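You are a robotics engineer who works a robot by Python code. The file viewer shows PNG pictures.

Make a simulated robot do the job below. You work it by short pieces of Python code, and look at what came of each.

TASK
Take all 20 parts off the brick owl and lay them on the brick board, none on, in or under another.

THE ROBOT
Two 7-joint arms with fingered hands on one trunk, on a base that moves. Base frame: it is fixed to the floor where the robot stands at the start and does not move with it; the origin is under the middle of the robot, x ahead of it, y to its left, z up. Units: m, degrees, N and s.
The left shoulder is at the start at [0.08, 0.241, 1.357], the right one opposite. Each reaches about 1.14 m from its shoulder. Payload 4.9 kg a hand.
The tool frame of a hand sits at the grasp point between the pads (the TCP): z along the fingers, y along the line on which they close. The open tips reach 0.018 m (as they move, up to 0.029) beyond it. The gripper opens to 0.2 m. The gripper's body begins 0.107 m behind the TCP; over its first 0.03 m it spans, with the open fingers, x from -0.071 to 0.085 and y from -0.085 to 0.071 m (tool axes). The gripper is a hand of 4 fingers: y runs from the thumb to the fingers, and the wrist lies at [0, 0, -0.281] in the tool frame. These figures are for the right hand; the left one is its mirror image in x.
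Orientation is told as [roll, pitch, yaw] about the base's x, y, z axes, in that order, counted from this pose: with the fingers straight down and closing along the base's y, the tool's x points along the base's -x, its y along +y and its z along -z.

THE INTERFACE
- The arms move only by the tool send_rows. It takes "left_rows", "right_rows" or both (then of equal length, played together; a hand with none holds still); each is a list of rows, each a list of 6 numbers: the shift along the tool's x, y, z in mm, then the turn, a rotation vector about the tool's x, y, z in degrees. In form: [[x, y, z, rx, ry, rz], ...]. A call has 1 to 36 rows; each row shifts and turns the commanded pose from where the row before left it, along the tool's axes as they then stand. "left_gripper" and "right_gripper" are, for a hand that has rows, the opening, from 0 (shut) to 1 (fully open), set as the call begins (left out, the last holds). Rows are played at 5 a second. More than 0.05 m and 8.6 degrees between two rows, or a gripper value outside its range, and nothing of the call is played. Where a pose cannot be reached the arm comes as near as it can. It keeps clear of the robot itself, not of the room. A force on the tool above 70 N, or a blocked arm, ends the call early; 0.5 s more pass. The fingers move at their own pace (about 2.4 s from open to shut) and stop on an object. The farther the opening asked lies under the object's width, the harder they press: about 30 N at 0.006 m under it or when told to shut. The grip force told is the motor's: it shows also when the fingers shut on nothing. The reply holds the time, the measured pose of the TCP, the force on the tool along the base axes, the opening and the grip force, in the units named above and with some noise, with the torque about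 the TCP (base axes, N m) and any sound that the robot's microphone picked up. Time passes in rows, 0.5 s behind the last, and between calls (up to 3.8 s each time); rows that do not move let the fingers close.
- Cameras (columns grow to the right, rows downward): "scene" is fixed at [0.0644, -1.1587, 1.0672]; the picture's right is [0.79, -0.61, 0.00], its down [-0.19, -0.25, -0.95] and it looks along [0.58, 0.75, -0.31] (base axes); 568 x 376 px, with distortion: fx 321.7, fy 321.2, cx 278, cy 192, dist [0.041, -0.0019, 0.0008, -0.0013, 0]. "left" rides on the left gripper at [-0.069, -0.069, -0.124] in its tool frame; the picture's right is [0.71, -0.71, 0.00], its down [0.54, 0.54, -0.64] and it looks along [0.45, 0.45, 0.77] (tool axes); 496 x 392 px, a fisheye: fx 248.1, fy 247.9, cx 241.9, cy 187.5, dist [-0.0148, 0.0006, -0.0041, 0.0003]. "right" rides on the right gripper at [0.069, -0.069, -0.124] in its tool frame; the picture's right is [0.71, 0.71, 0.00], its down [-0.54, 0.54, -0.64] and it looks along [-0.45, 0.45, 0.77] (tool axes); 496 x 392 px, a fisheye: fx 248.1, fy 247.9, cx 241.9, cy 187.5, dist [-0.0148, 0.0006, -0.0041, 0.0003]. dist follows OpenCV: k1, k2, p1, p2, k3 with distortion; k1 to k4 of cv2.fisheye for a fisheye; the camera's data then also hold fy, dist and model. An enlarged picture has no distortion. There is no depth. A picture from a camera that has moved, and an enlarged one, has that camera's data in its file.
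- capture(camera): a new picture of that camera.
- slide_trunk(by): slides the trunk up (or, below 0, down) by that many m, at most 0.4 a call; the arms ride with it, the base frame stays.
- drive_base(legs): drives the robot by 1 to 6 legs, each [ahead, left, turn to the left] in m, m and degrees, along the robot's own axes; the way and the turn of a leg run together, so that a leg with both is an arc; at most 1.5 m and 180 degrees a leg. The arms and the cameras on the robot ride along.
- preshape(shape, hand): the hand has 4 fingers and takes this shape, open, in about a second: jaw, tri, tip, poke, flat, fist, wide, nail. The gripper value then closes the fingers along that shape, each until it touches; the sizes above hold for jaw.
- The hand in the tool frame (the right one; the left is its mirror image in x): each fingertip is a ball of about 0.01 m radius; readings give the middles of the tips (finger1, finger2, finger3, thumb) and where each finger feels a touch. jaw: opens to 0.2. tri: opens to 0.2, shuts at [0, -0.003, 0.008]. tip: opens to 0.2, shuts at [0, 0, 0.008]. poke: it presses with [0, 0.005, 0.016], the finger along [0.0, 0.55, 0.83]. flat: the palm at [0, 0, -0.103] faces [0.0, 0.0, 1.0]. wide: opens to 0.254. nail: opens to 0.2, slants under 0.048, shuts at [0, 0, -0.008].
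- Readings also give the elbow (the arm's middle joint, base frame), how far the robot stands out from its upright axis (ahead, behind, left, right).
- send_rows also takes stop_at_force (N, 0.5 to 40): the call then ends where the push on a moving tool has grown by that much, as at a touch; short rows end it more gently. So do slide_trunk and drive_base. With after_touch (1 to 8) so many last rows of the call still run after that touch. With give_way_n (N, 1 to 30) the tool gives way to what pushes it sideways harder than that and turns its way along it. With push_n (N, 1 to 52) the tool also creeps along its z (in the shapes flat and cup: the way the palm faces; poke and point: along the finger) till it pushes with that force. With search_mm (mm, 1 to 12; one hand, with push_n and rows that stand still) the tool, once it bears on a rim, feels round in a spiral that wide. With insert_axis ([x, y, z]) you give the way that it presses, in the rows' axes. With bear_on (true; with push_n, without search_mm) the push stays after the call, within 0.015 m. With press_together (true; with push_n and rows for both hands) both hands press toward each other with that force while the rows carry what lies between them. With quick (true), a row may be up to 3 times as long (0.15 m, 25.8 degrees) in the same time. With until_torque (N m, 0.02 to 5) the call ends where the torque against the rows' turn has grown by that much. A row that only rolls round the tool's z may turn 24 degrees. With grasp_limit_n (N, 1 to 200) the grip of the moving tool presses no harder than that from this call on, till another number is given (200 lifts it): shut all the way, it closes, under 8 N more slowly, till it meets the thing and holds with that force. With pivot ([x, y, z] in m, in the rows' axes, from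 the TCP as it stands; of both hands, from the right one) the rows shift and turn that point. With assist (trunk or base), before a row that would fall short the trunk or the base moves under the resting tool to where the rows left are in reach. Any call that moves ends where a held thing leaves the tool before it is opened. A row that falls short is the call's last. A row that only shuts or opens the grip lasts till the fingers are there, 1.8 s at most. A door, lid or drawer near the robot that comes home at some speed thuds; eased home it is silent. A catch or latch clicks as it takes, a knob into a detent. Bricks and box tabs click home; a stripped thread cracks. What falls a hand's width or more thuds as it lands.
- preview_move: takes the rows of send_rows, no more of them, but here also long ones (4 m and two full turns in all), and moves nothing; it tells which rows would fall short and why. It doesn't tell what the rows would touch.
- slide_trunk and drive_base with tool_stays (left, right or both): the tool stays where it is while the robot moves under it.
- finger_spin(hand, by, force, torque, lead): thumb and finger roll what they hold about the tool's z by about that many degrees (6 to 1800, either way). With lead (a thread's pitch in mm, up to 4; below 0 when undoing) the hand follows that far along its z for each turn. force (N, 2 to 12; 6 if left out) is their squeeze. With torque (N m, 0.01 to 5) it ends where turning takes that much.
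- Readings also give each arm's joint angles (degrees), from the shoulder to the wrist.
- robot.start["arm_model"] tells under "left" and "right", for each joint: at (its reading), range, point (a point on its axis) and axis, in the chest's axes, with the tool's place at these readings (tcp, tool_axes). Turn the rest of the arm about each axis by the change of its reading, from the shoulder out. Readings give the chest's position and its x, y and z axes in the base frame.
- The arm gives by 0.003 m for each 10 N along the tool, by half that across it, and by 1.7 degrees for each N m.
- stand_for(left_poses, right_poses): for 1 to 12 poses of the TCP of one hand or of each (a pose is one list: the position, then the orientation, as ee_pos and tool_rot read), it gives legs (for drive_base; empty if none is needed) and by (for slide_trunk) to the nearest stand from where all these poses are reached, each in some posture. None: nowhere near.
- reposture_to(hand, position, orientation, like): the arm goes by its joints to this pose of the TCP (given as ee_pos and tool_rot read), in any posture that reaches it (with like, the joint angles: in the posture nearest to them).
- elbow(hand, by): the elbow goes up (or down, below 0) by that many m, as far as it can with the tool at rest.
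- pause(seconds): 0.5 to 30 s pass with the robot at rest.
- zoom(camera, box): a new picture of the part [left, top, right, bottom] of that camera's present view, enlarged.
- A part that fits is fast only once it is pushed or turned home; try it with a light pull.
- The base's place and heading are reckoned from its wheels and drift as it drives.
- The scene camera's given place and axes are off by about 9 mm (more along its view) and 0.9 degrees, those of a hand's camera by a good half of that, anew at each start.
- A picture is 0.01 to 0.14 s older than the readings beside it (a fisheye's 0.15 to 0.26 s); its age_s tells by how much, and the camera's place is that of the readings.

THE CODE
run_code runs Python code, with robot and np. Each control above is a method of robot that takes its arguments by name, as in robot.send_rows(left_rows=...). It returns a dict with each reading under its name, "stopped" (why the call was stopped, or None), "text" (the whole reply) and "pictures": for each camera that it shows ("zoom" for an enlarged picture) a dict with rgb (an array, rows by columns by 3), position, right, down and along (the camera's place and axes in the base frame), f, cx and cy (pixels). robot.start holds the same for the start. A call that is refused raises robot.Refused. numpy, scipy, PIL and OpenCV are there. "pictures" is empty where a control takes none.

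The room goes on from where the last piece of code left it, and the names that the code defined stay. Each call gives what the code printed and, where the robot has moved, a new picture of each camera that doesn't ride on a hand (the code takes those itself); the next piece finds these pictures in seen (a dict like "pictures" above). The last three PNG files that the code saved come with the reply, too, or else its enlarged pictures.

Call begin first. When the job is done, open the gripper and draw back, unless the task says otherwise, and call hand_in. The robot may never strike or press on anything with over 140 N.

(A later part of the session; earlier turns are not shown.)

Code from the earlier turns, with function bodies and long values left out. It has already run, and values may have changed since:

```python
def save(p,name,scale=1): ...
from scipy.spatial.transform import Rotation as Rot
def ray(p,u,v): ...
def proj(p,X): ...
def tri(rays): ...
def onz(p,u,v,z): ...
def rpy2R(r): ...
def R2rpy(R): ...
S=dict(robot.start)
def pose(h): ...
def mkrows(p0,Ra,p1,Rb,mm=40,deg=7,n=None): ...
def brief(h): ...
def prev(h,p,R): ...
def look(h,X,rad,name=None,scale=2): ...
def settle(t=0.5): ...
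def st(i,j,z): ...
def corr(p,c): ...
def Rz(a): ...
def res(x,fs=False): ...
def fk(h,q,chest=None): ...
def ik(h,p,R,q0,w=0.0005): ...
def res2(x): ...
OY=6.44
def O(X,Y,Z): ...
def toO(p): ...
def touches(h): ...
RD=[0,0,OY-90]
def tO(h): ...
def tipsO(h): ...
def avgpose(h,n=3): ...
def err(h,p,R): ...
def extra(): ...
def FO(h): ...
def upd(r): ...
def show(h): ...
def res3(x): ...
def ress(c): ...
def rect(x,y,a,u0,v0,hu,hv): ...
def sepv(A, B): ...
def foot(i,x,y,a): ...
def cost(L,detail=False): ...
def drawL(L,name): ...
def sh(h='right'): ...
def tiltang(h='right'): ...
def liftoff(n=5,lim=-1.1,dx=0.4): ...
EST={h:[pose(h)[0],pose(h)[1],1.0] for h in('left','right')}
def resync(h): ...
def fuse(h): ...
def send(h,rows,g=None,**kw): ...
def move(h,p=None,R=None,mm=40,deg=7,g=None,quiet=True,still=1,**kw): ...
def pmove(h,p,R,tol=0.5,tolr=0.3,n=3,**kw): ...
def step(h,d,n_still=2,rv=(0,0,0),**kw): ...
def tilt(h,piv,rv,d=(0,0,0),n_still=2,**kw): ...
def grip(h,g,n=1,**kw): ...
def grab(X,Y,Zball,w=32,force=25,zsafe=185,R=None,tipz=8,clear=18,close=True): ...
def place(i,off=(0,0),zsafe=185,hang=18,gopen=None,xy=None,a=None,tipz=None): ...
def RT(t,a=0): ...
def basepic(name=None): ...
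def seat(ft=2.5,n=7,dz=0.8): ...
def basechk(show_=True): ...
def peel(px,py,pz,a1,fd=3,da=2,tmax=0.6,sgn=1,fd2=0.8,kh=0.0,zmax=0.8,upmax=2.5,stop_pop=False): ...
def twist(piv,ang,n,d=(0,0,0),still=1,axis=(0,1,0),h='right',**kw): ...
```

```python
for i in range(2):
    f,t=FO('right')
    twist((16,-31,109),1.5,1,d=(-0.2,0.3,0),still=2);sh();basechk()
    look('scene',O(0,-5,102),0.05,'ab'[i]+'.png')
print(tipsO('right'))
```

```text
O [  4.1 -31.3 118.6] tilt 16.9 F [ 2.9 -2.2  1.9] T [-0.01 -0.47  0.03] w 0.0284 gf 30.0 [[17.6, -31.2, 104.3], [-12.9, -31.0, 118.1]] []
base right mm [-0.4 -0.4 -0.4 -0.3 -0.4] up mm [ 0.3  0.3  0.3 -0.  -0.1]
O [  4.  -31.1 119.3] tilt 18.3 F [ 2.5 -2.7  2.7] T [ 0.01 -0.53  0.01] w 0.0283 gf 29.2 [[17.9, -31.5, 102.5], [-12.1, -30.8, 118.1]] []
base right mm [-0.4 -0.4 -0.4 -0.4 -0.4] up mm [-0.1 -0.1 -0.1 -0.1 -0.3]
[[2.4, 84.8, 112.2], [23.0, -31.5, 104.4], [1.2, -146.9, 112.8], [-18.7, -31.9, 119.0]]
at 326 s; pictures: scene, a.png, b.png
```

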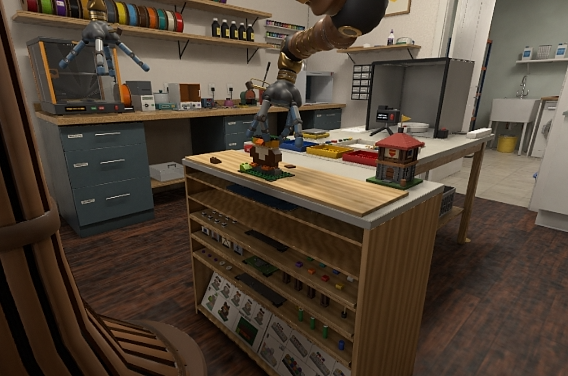

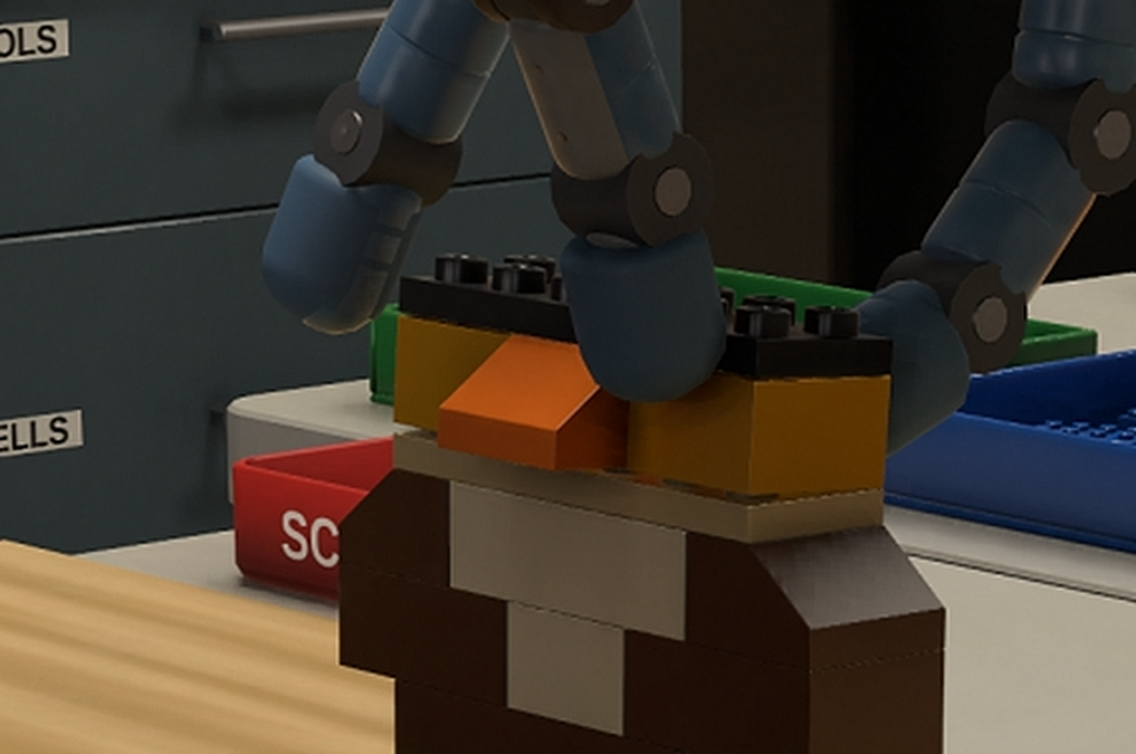

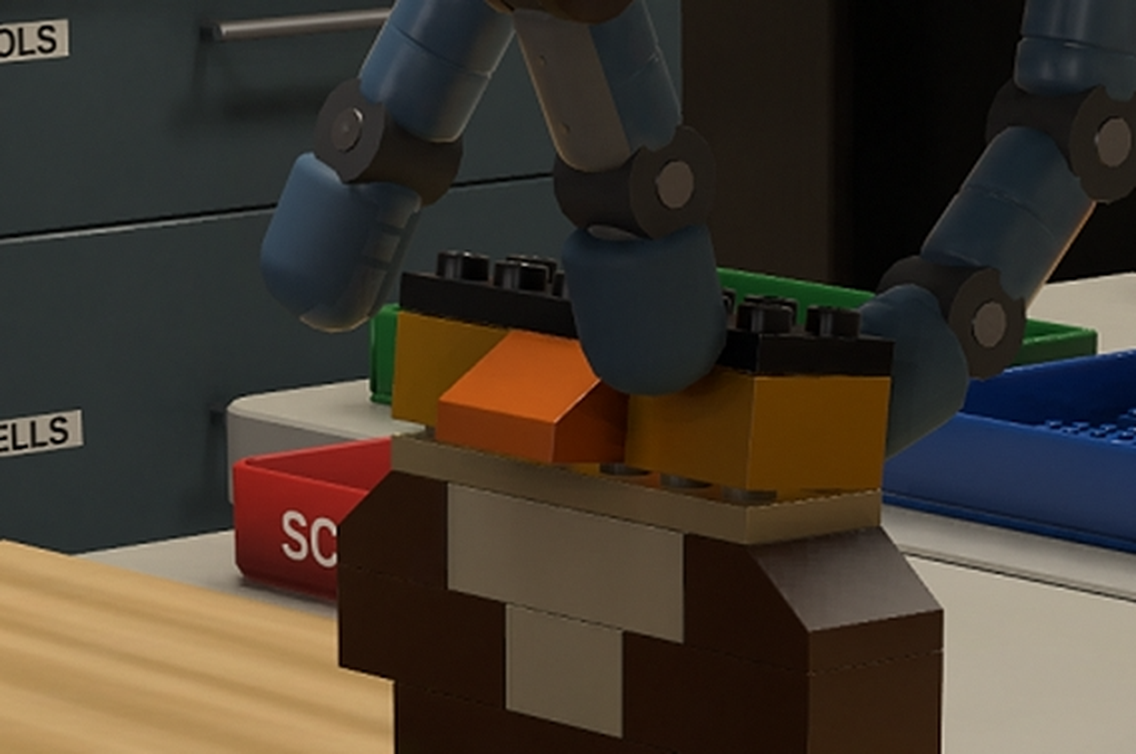

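```python
for i in range(6):
    f,t=FO('right')
    twist((4,-31,110),-2.5,1,d=(float(np.clip(0.3*(f[0]+t[1]*8),-.6,.6)),0.2*f[1],float(np.clip((f[2]-2.5)*0.25,-0.6,0.6))),still=2);sh()
    if FO('right')[1][1]>-0.06: break
grip('right',0.25,5);move('right',toO(EST['right'][0])*0+EST['right'][0]+[0,0,0.035],None,mm=8);basechk()
move('right',O(0,0,165),RD,still=2)
look('scene',O(0,-5,102),0.05,'a.png');look('right',O(0,0,100),0.07,'b.png')
```

```text
O [  2.7 -31.3 118.5] tilt 16.4 F [ 2.6 -0.9  0.3] T [-0.03 -0.37 -0.02] w 0.0283 gf 30.4 [[17.1, -31.1, 104.6], [-12.1, -31.2, 117.8]] []
O [  3.3 -30.5 117.1] tilt 13.8 F [ 2.5 -1.1  2. ] T [ 0.02 -0.16 -0.05] w 0.029 gf 30.5 [[18.3, -30.3, 105.8], [-11.5, -31.0, 115.4]] []
O [  2.2 -30.  119.1] tilt 12.0 F [ 1.6 -1.3  3.4] T [-0.01 -0.06  0.  ] w 0.029 gf 30.3 [[18.1, -29.9, 108.6], [-12.0, -30.4, 117.2]] []
O [  0.8 -30.9 118.8] tilt 9.6 F [-0.5 -0.   1. ] T [-0.01  0.06  0.  ] w 0.0293 gf 29.8 [[18.9, -30.2, 108.3], [-12.2, -31.5, 116.1]] []
base right mm [-0.6 -0.5 -0.4 -0.4 -0.4] up mm [-0.1 -0.1 -0.3 -0.1 -0.1]
at 334 s; pictures: scene, a.png, b.png
```

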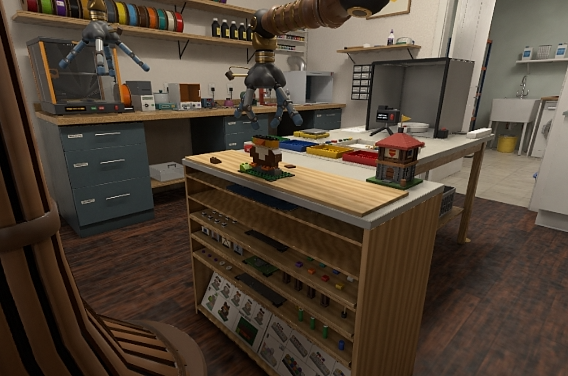

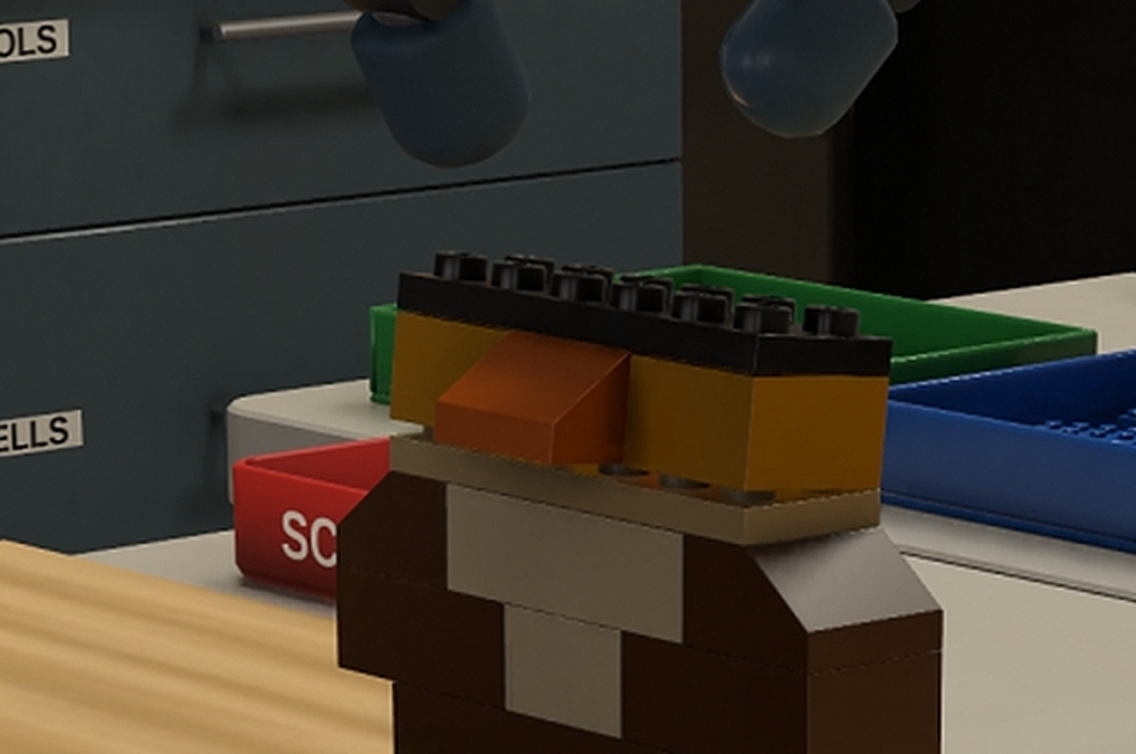

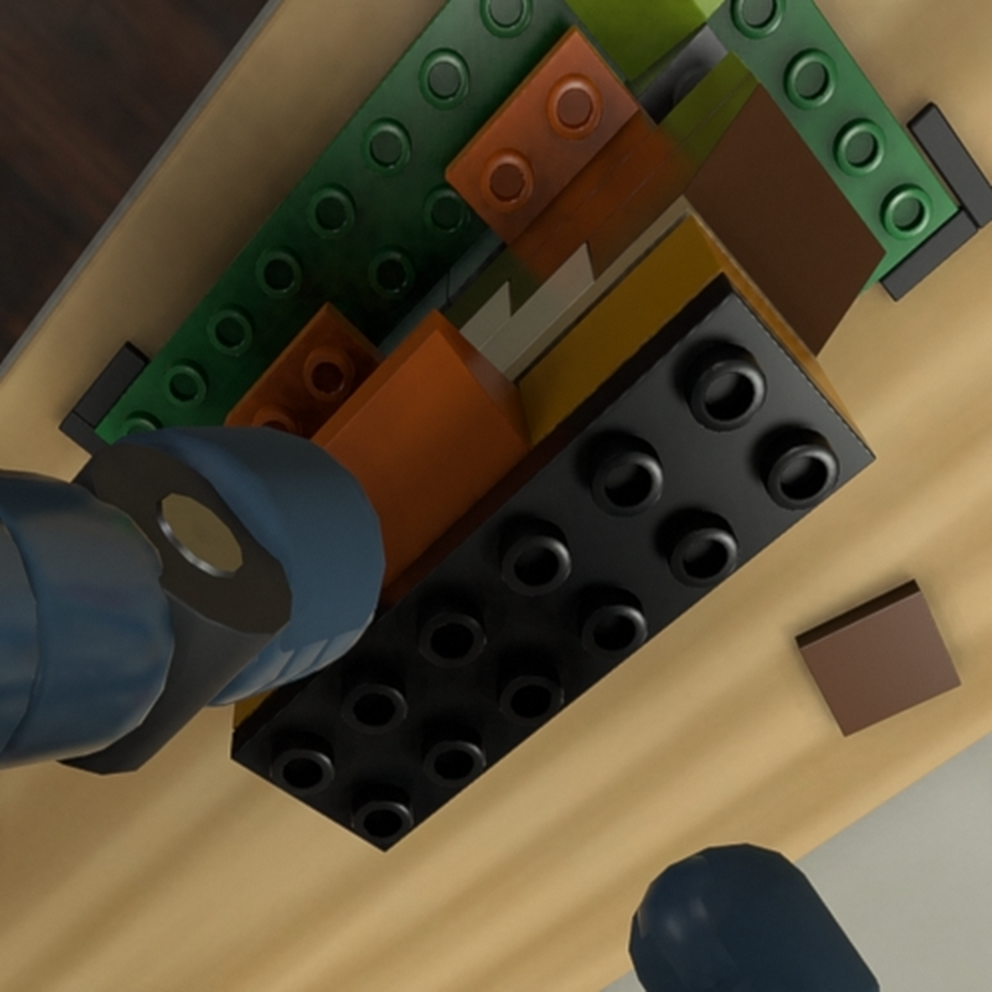

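```python
move('right',O(1,0,150),RT(-6),g=0.03,still=6)
move('right',O(1,0,132),RT(-6),mm=2,stop_at_force=2.5);sh()
for pn in (12,22,30):
    send('right',[[0]*6]*7,push_n=pn);sh()
    if any('click' in e for e in extra()): break
look('scene',O(0,-5,102),0.05,'a.png');basechk()
```

```text
O [  1.6  -0.1 140. ] tilt -6.0 F [0.4 0.2 0.8] T [0.   0.03 0.01] w 0.0063 gf 0.1 [[-8.4, 0.7, 120.9]] ['stopped in row 8 (right hand): the force on the tool changed']
O [  1.    0.7 138.7] tilt -5.9 F [-1.6 -0.2 10.6] T [-0.01  0.12  0.03] w 0.0054 gf 0.1 [[15.3, 2.6, 120.1], [-8.6, 1.3, 119.4]] []
O [  1.2   0.4 137.8] tilt -5.8 F [-2.5 -0.5 20. ] T [-0.02  0.21 -0.03] w 0.0069 gf 0.1 [[12.9, 1.1, 121.2], [-10.4, 1.7, 116.6]] ['heard: click']
base right mm [-0.6 -0.3 -0.4 -0.4 -0.4] up mm [-0.1 -0.3 -0.3 -0.1 -0.1]
at 341 s; pictures: scene, a.png
```

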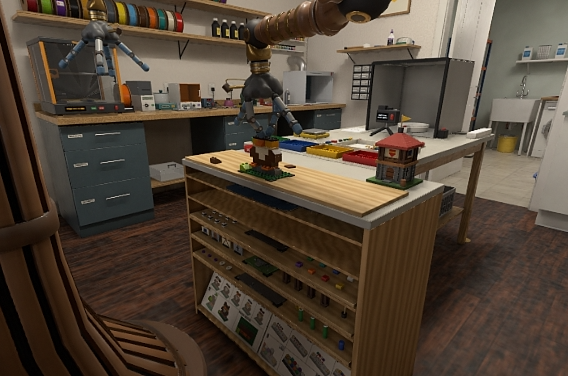

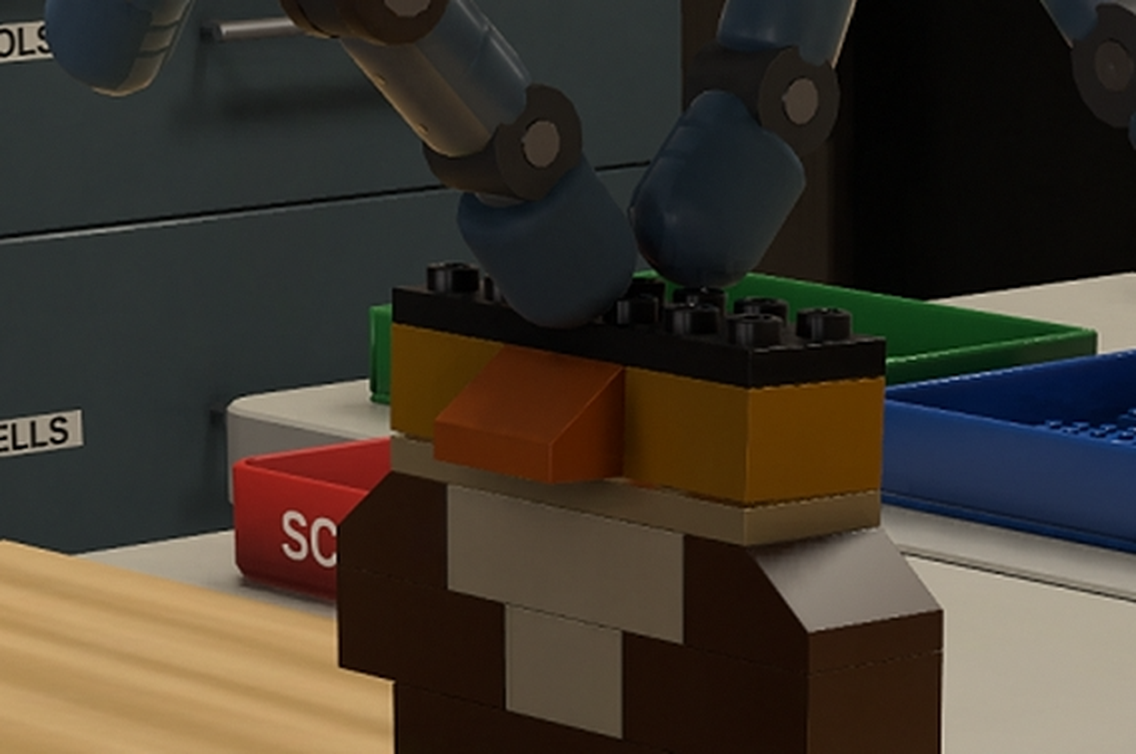

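```python
for pn in (29,36):
    send('right',[[0]*6]*7,push_n=pn);sh()
    if any('click' in e for e in extra()): break
move('right',O(1,0,160),None,mm=5)
look('scene',O(0,-5,102),0.05,'a.png');basechk()
```

```text
O [  0.9   0.3 137.3] tilt -5.9 F [-3.8 -1.1 27.4] T [-0.    0.14 -0.01] w 0.0064 gf 0.0 [[11.3, -0.3, 121.0], [-11.0, 0.2, 116.9]] ['heard: click, click, click']
resync right [  1.1987  -0.5776 -12.2   ]
base right mm [-0.4 -0.3 -0.4 -0.3 -0.4] up mm [-0.1 -0.1 -0.1 -0.1 -0.1]
at 344 s; pictures: scene, a.png
```

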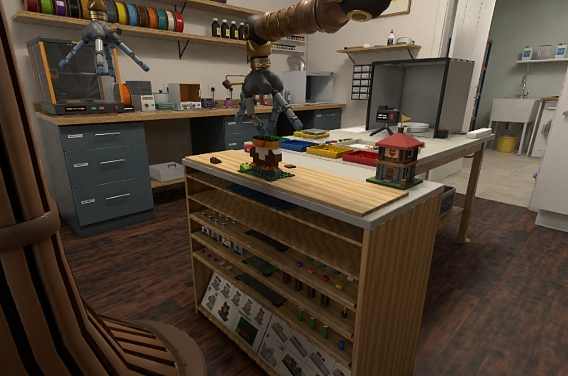

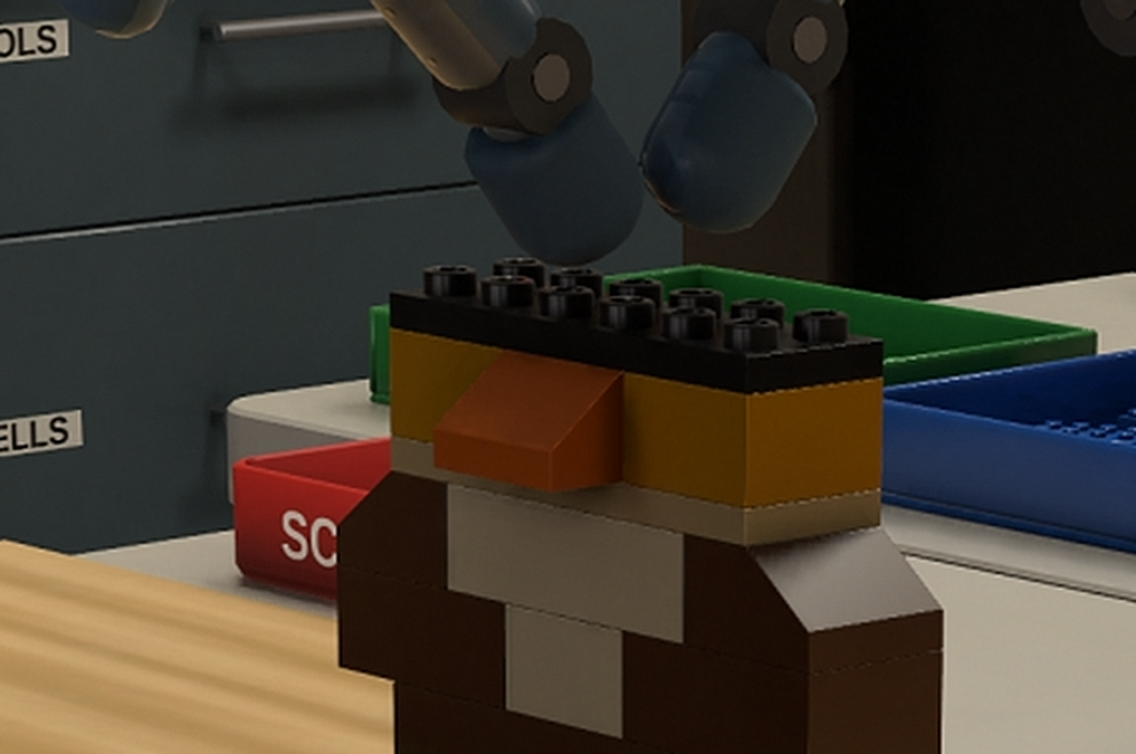

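```python
def tcp_for(M,R,tipz=8): return O(*M)-R[:,2]*tipz/1000
R=RT(22);M=(-0.4,0,112.3)
move('right',O(0,0,175),RD,g=0.3,still=3)
pmove('right',tcp_for((M[0],0,M[2]+45),R),R);pmove('right',tcp_for((M[0],0,M[2]+35),R),R)
r=move('right',tcp_for(M,R),R,mm=6,stop_at_force=3,still=2);sh();assert not r['stopped']
pmove('right',tcp_for(M,R),R,n=2,tol=0.4);print(tipsO('right'))
grip('right',0,1,grasp_limit_n=12);step('right',[0,0,0],3);sh();basechk()
look('scene',O(0,0,105),0.05,'a.png');look('right',O(0,0,110),0.04,'b.png')
```

```text
O [  2.2   1.  118.6] tilt 21.9 F [-0.2  0.2  0.2] T [-0.   -0.02 -0.03] w 0.0592 gf 0.1 [] []
[[6.5, 147.6, 130.4], [36.7, 1.5, 96.6], [7.0, -144.8, 131.9], [-38.5, 1.3, 127.3]]
O [  2.1   0.9 118.6] tilt 22.0 F [-0.7 -0.1  0. ] T [ 0.    0.04 -0.01] w 0.0237 gf 11.5 [[18.5, 1.9, 101.5], [-11.5, 1.0, 116.3]] []
base right mm [0.7 0.8 0.8 0.8 0.7] up mm [1.9 1.9 1.9 0.9 0.3]
at 354 s; pictures: scene, a.png, b.png
```

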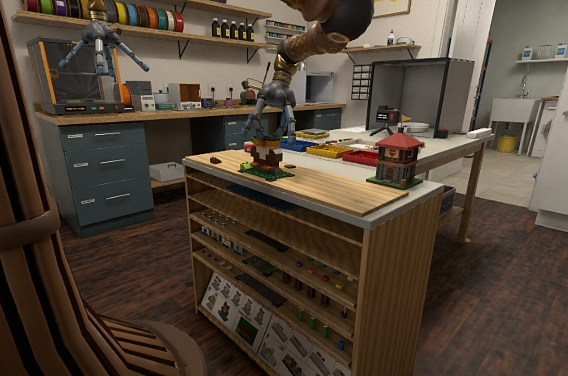

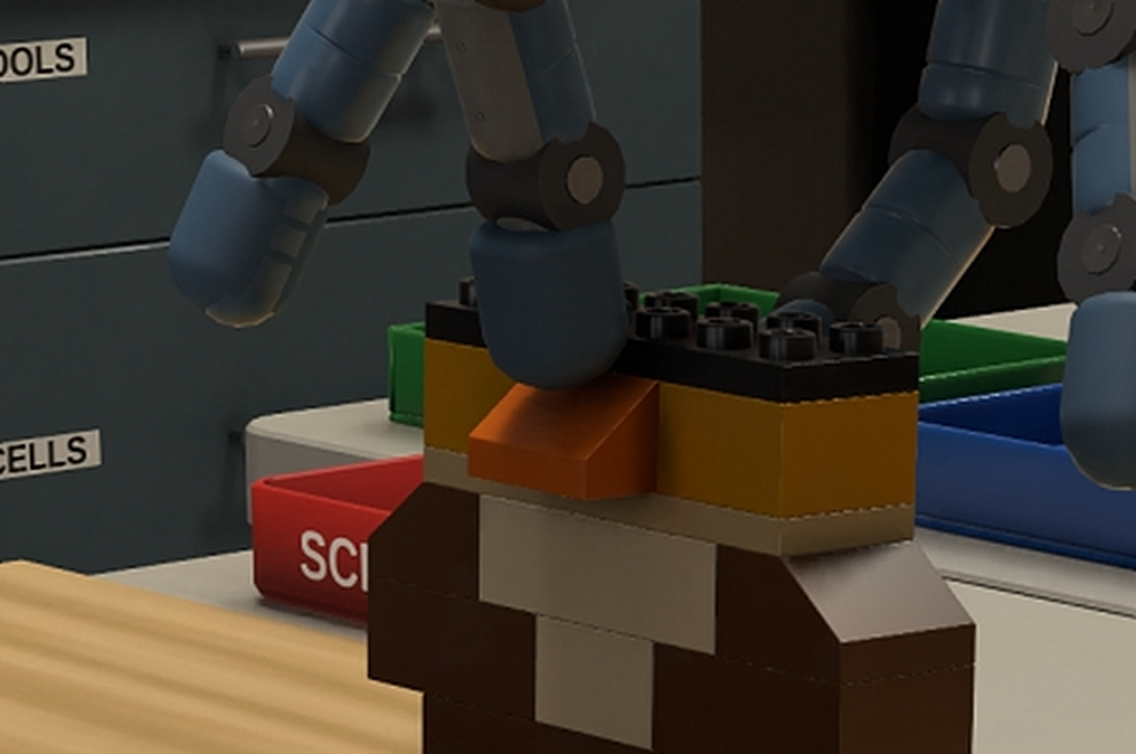

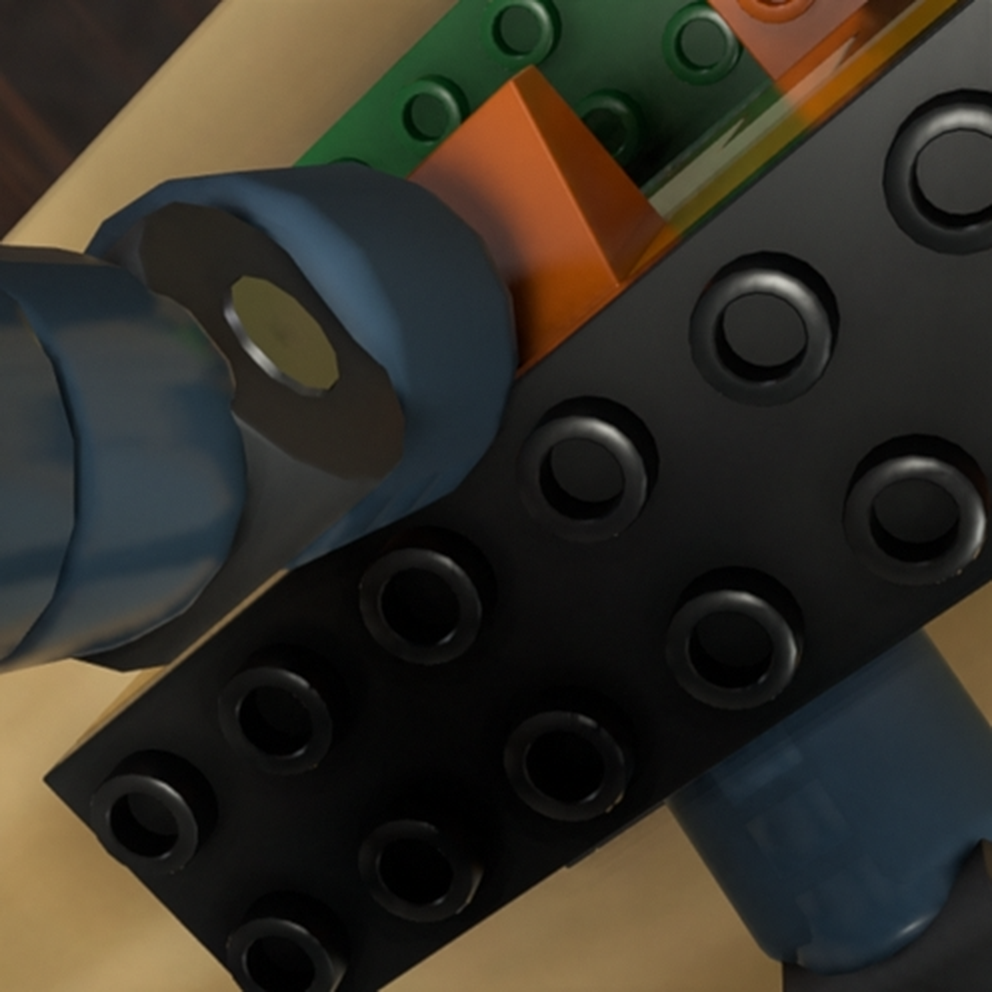

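```python
print(tipsO('right'))
grip('right',0.22,5);basechk()
R=RT(17);M=(0.0,0,114.2)
pmove('right',tcp_for(M,R),R,n=3,tol=0.3,mm=2,deg=2);print(tipsO('right'))
grip('right',0,1,grasp_limit_n=12);step('right',[0,0,0],3);sh();basechk();print(tipsO('right'))
look('scene',O(0,0,105),0.05,'a.png');look('right',O(0,0,110),0.04,'b.png')
```

```text
[[-0.8, 116.9, 113.2], [21.0, 1.3, 101.3], [0.1, -115.1, 113.0], [-18.5, 0.5, 118.6]]
base right mm [0.7 0.7 0.6 0.7 0.5] up mm [0.1 0.1 0.1 0.1 0.1]
[[6.6, 142.8, 132.0], [31.5, -1.1, 105.4], [6.8, -145.3, 131.5], [-29.2, -1.7, 123.1]]
O [  3.8  -1.5 122. ] tilt 16.9 F [0.  0.  0.6] T [-0.01  0.11 -0.02] w 0.0262 gf 12.3 [[17.9, -1.9, 109.2], [-13.5, -1.7, 115.9]] []
base right mm [0.6 0.5 0.5 0.5 0.5] up mm [0.1 0.1 0.3 0.8 1.1]
[[2.5, 115.5, 117.2], [24.6, -1.1, 107.2], [3.7, -130.3, 121.2], [-18.3, -1.5, 121.1]]
at 361 s; pictures: scene, a.png, b.png
```

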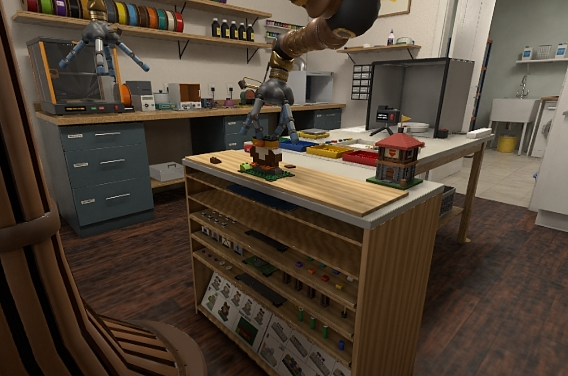

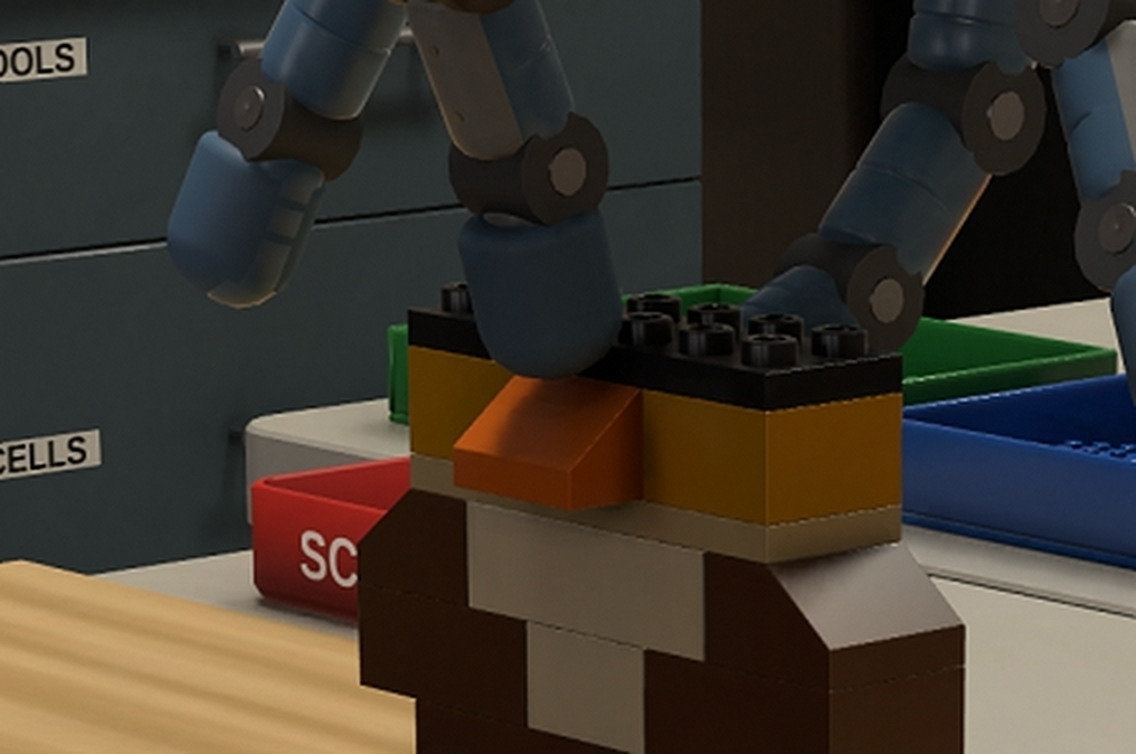

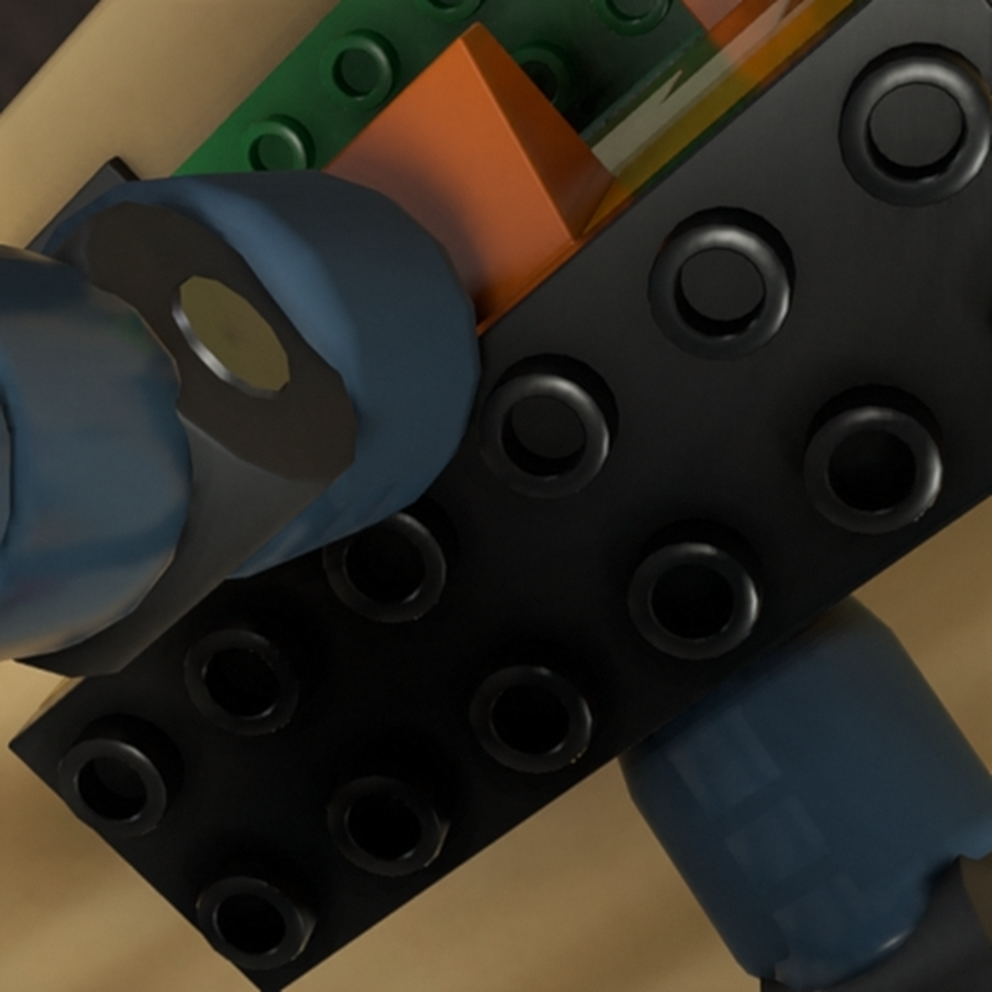

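```python
def trim(fxt,fzt,n=2,cl=1.0,tol=1.0):
    for k in range(n):
        f,t=FO('right')
        if abs(f[0]-fxt)<tol and abs(f[2]-fzt)<tol and abs(f[1])<1.5: break
        step('right',[float(np.clip(0.3*(f[0]-fxt),-cl,cl)),float(np.clip(0.25*f[1],-.5,.5)),float(np.clip(0.25*(f[2]-fzt),-cl,cl))],2)
        if extra(): print('   ',extra())
def bs():
    o,_=basechk(False);print('     base up',o[:,1].round(1),'right',o[:,0].mean().round(1));return o[:,1].max()
trim(-1,3,3);grip('right',0,2,grasp_limit_n=30);trim(-1.5,3.5,3);sh();bs()
for i in range(8):
    t=FO('right')[1][1];tq=max(t,0)+0.06
    trim(-13*tq,2+11*tq,2)
    twist((0,0,112.5),-2.0,1,still=2);sh();u=bs()
    if extra() or u>2 or FO('right')[1][1]>0.62: break
look('scene',O(0,0,100),0.055,'a.png');look('right',O(0,0,110),0.04,'b.png')
```

```text
O [  3.4  -0.4 121.8] tilt 17.1 F [-2.2 -0.3  3. ] T [-0.01  0.25  0.  ] w 0.0268 gf 30.3 [[17.7, -0.3, 109.6], [-14.4, -0.5, 114.9]] []
     base up [0.1 0.1 0.1 0.1 0.1] right 0.6
O [  5.1   0.7 121.3] tilt 15.7 F [-3.9  0.5  7.8] T [-0.    0.4   0.03] w 0.0263 gf 29.5 [[17.5, 0.4, 109.3], [-13.0, 0.7, 115.5]] []
     base up [0.1 0.1 0.1 0.1 0.1] right 0.7
O [  6.1  -0.3 124.1] tilt 13.5 F [-3.6 -0.7 10.3] T [-0.    0.33  0.  ] w 0.0268 gf 5.2 [[17.8, -0.4, 112.1], [-13.9, 0.0, 117.0]] []
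     base up [0.1 0.1 0.1 0.1 0.1] right 0.7
O [  5.8  -0.4 124.8] tilt 11.3 F [-4.1  0.3  8.5] T [0.03 0.24 0.02] w 0.0254 gf 4.9 [[17.7, -0.7, 113.3], [-13.2, -0.4, 117.0]] []
     base up [0.1 0.1 0.1 0.1 0.1] right 0.7
O [  4.5  -0.2 125.8] tilt 9.2 F [-3.8 -0.5  5.4] T [0.   0.22 0.04] w 0.0265 gf 5.3 [[17.0, -0.6, 113.6], [-13.9, -1.0, 116.4]] []
     base up [0.4 0.4 0.4 0.3 0.1] right 0.8
O [  4.1  -0.5 126. ] tilt 7.5 F [-5.1 -0.2  6.4] T [-0.01  0.25  0.01] w 0.0265 gf 5.2 [[17.9, -0.5, 115.5], [-14.2, 0.1, 116.6]] []
     base up [0.4 0.4 0.4 0.3 0.1] right 0.8
O [  4.5  -1.1 126.4] tilt 5.4 F [-4.2  0.2  5.6] T [-0.01  0.2  -0.04] w 0.026 gf 5.0 [[20.0, -0.8, 116.2], [-12.6, -1.5, 116.1]] []
     base up [0.6 0.5 0.5 0.4 0.1] right 0.8
O [  5.1  -0.4 126.9] tilt 3.3 F [-4.  -0.8  5.6] T [ 0.03  0.18 -0.02] w 0.0261 gf 5.4 [[20.1, -0.6, 116.8], [-9.8, -0.7, 117.3]] []
     base up [0.8 0.8 0.8 0.4 0.1] right 0.8
O [  2.7  -0.9 127. ] tilt 1.2 F [-4.5 -0.6  6.5] T [0.02 0.14 0.  ] w 0.026 gf 5.0 [[18.6, -0.7, 116.1], [-13.4, -0.3, 116.6]] []
     base up [0.4 0.3 0.4 0.3 0.1] right 0.8
at 378 s; pictures: scene, a.png, b.png
```

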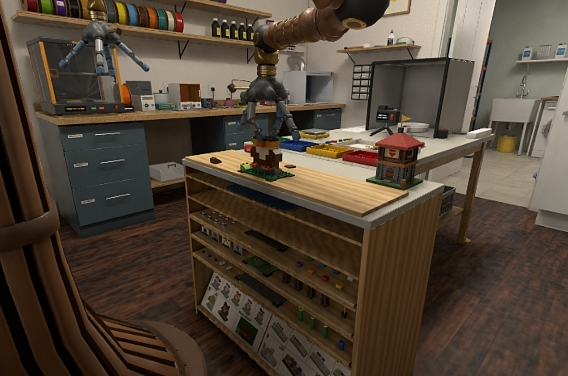

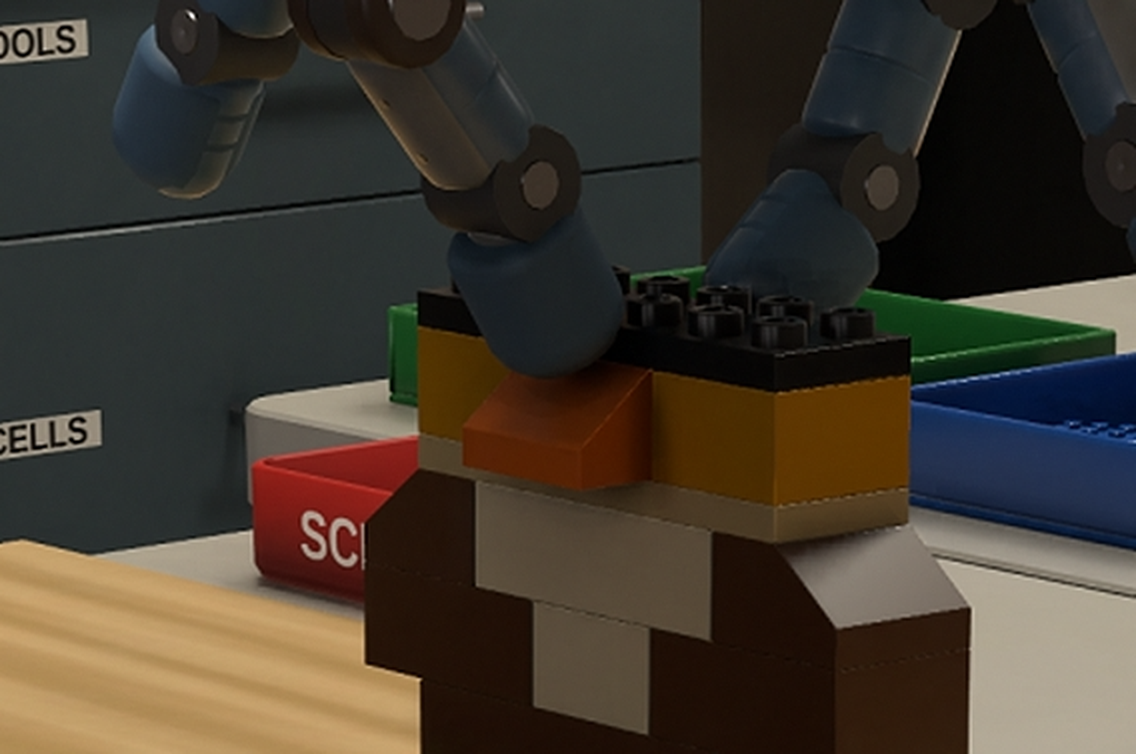

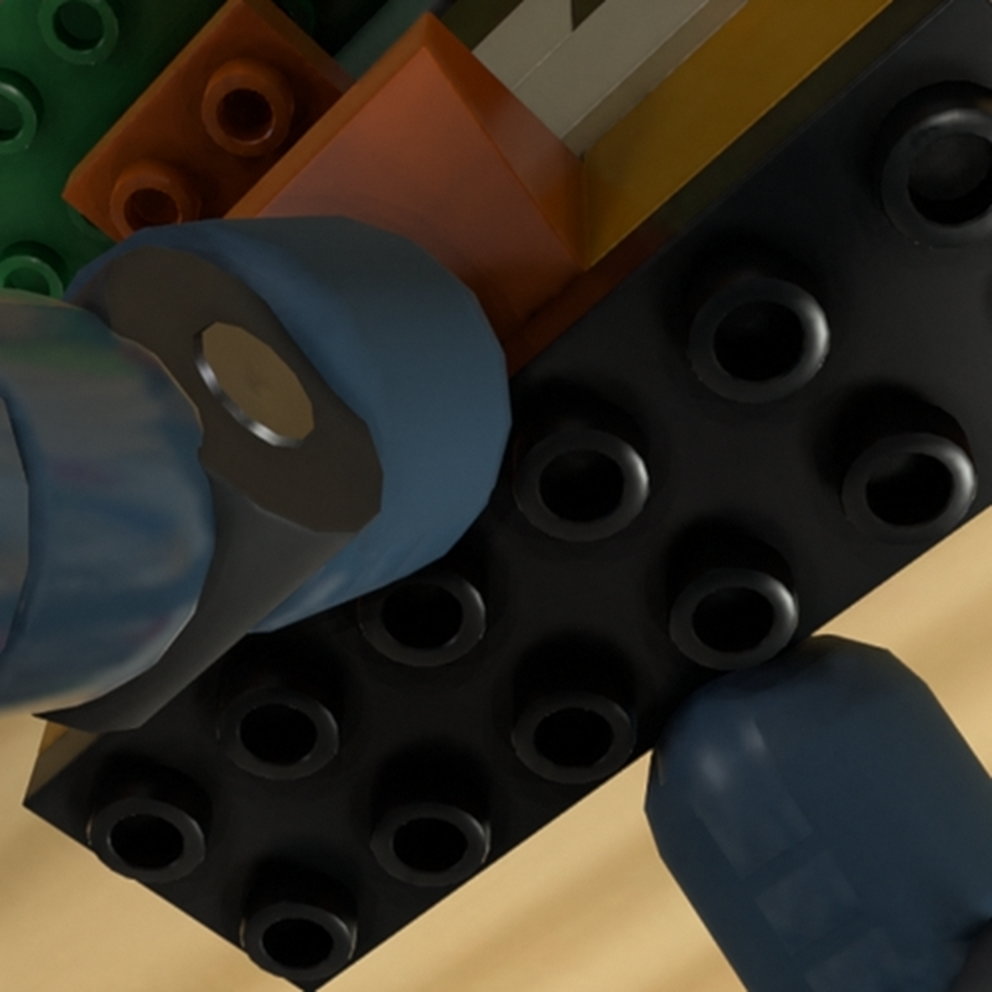

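```python
step('right',[-1.5,0,1.5],2);grip('right',0.22,5);basechk()
R=RT(17);M=(1.0,0,113.8)
pmove('right',tcp_for(M,R),R,n=3,tol=0.3,mm=2,deg=3);print(tipsO('right'))
grip('right',0,1,grasp_limit_n=12);step('right',[0,0,0],3);sh();bs()
trim(-1,2,3);grip('right',0,2,grasp_limit_n=30);sh();trim(-2.5,3,3);sh();bs()
for i in range(6):
    t=FO('right')[1][1];tq=max(t,0)+0.04
    trim(-10.5*tq,3.5,2)
    twist((2,0,112.5),-1.5,1,still=2);sh();u=bs()
    if extra() or u>2 or FO('right')[1][1]>0.62 or S['right_grasp_force']<20: break
look('scene',O(0,0,100),0.055,'a.png');look('right',O(0,0,110),0.04,'b.png')
```

```text
base right mm [0.8 0.8 0.8 0.8 0.7] up mm [0.1 0.1 0.1 0.1 0.1]
[[6.3, 144.1, 133.4], [32.3, 1.0, 105.3], [6.3, -143.8, 132.1], [-29.6, 0.2, 123.8]]
O [  3.5   0.5 122.1] tilt 17.0 F [ 0.4 -0.9  1.3] T [-0.02  0.09  0.01] w 0.0281 gf 11.4 [[17.1, 0.6, 109.8], [-14.2, 0.4, 116.4]] []
     base up [0.1 0.1 0.1 0.1 0.1] right 0.7
O [  4.8  -0.1 124.7] tilt 17.0 F [0.9 1.8 3.3] T [ 0.02  0.12 -0.07] w 0.0281 gf 29.8 [[16.0, 0.2, 113.1], [-11.6, -1.2, 119.9]] []
O [  5.7  -0.1 126.4] tilt 17.0 F [-0.9  1.2  4.2] T [0.   0.1  0.03] w 0.0271 gf 29.6 [[15.7, 0.6, 115.8], [-11.9, 1.0, 119.5]] []
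     base up [0.1 0.1 0.1 0.1 0.1] right 0.8
O [  5.    0.4 125.9] tilt 15.8 F [-0.8  0.5  4.3] T [-0.02  0.22 -0.05] w 0.0271 gf 30.5 [[14.4, -0.0, 115.9], [-13.1, -1.6, 118.5]] []
     base up [0.1 0.1 0.1 0.1 0.1] right 0.8
O [  6.4   0.3 125.7] tilt 14.7 F [-2.5 -1.5  5. ] T [0.03 0.25 0.02] w 0.027 gf 30.3 [[17.0, 0.1, 116.0], [-12.0, -0.5, 117.1]] []
     base up [0.1 0.1 0.1 0.1 0.1] right 0.8
O [  6.    0.5 126.9] tilt 12.7 F [-1.  -0.2  5.3] T [ 0.04  0.11 -0.07] w 0.0271 gf 30.2 [[15.4, -1.7, 114.5], [-13.7, -2.1, 117.3]] []
     base up [0.1 0.1 0.1 0.1 0.1] right 0.8
O [  7.4  -0.1 126.9] tilt 10.9 F [-0.3 -0.3  4.5] T [-0.1  -0.06  0.02] w 0.0261 gf 30.3 [[15.7, -0.3, 112.5], [-11.7, 2.6, 116.5]] []
     base up [0.1 0.1 0.1 0.1 0.1] right 0.8
O [  7.5   0.6 128. ] tilt 9.4 F [0.5 0.2 4.4] T [-0.03 -0.01 -0.05] w 0.0253 gf 30.0 [[16.9, 1.9, 114.0], [-9.2, 0.3, 117.0]] []
     base up [0.1 0.1 0.1 0.1 0.1] right 0.8
O [  5.7   0.2 128.8] tilt 8.0 F [1.3 0.1 3.8] T [-0.02  0.   -0.03] w 0.0249 gf 30.6 [[14.7, 0.4, 114.5], [-9.8, -0.8, 118.6]] []
     base up [0.1 0.1 0.1 0.1 0.1] right 0.8
at 401 s; pictures: scene, a.png, b.png
```

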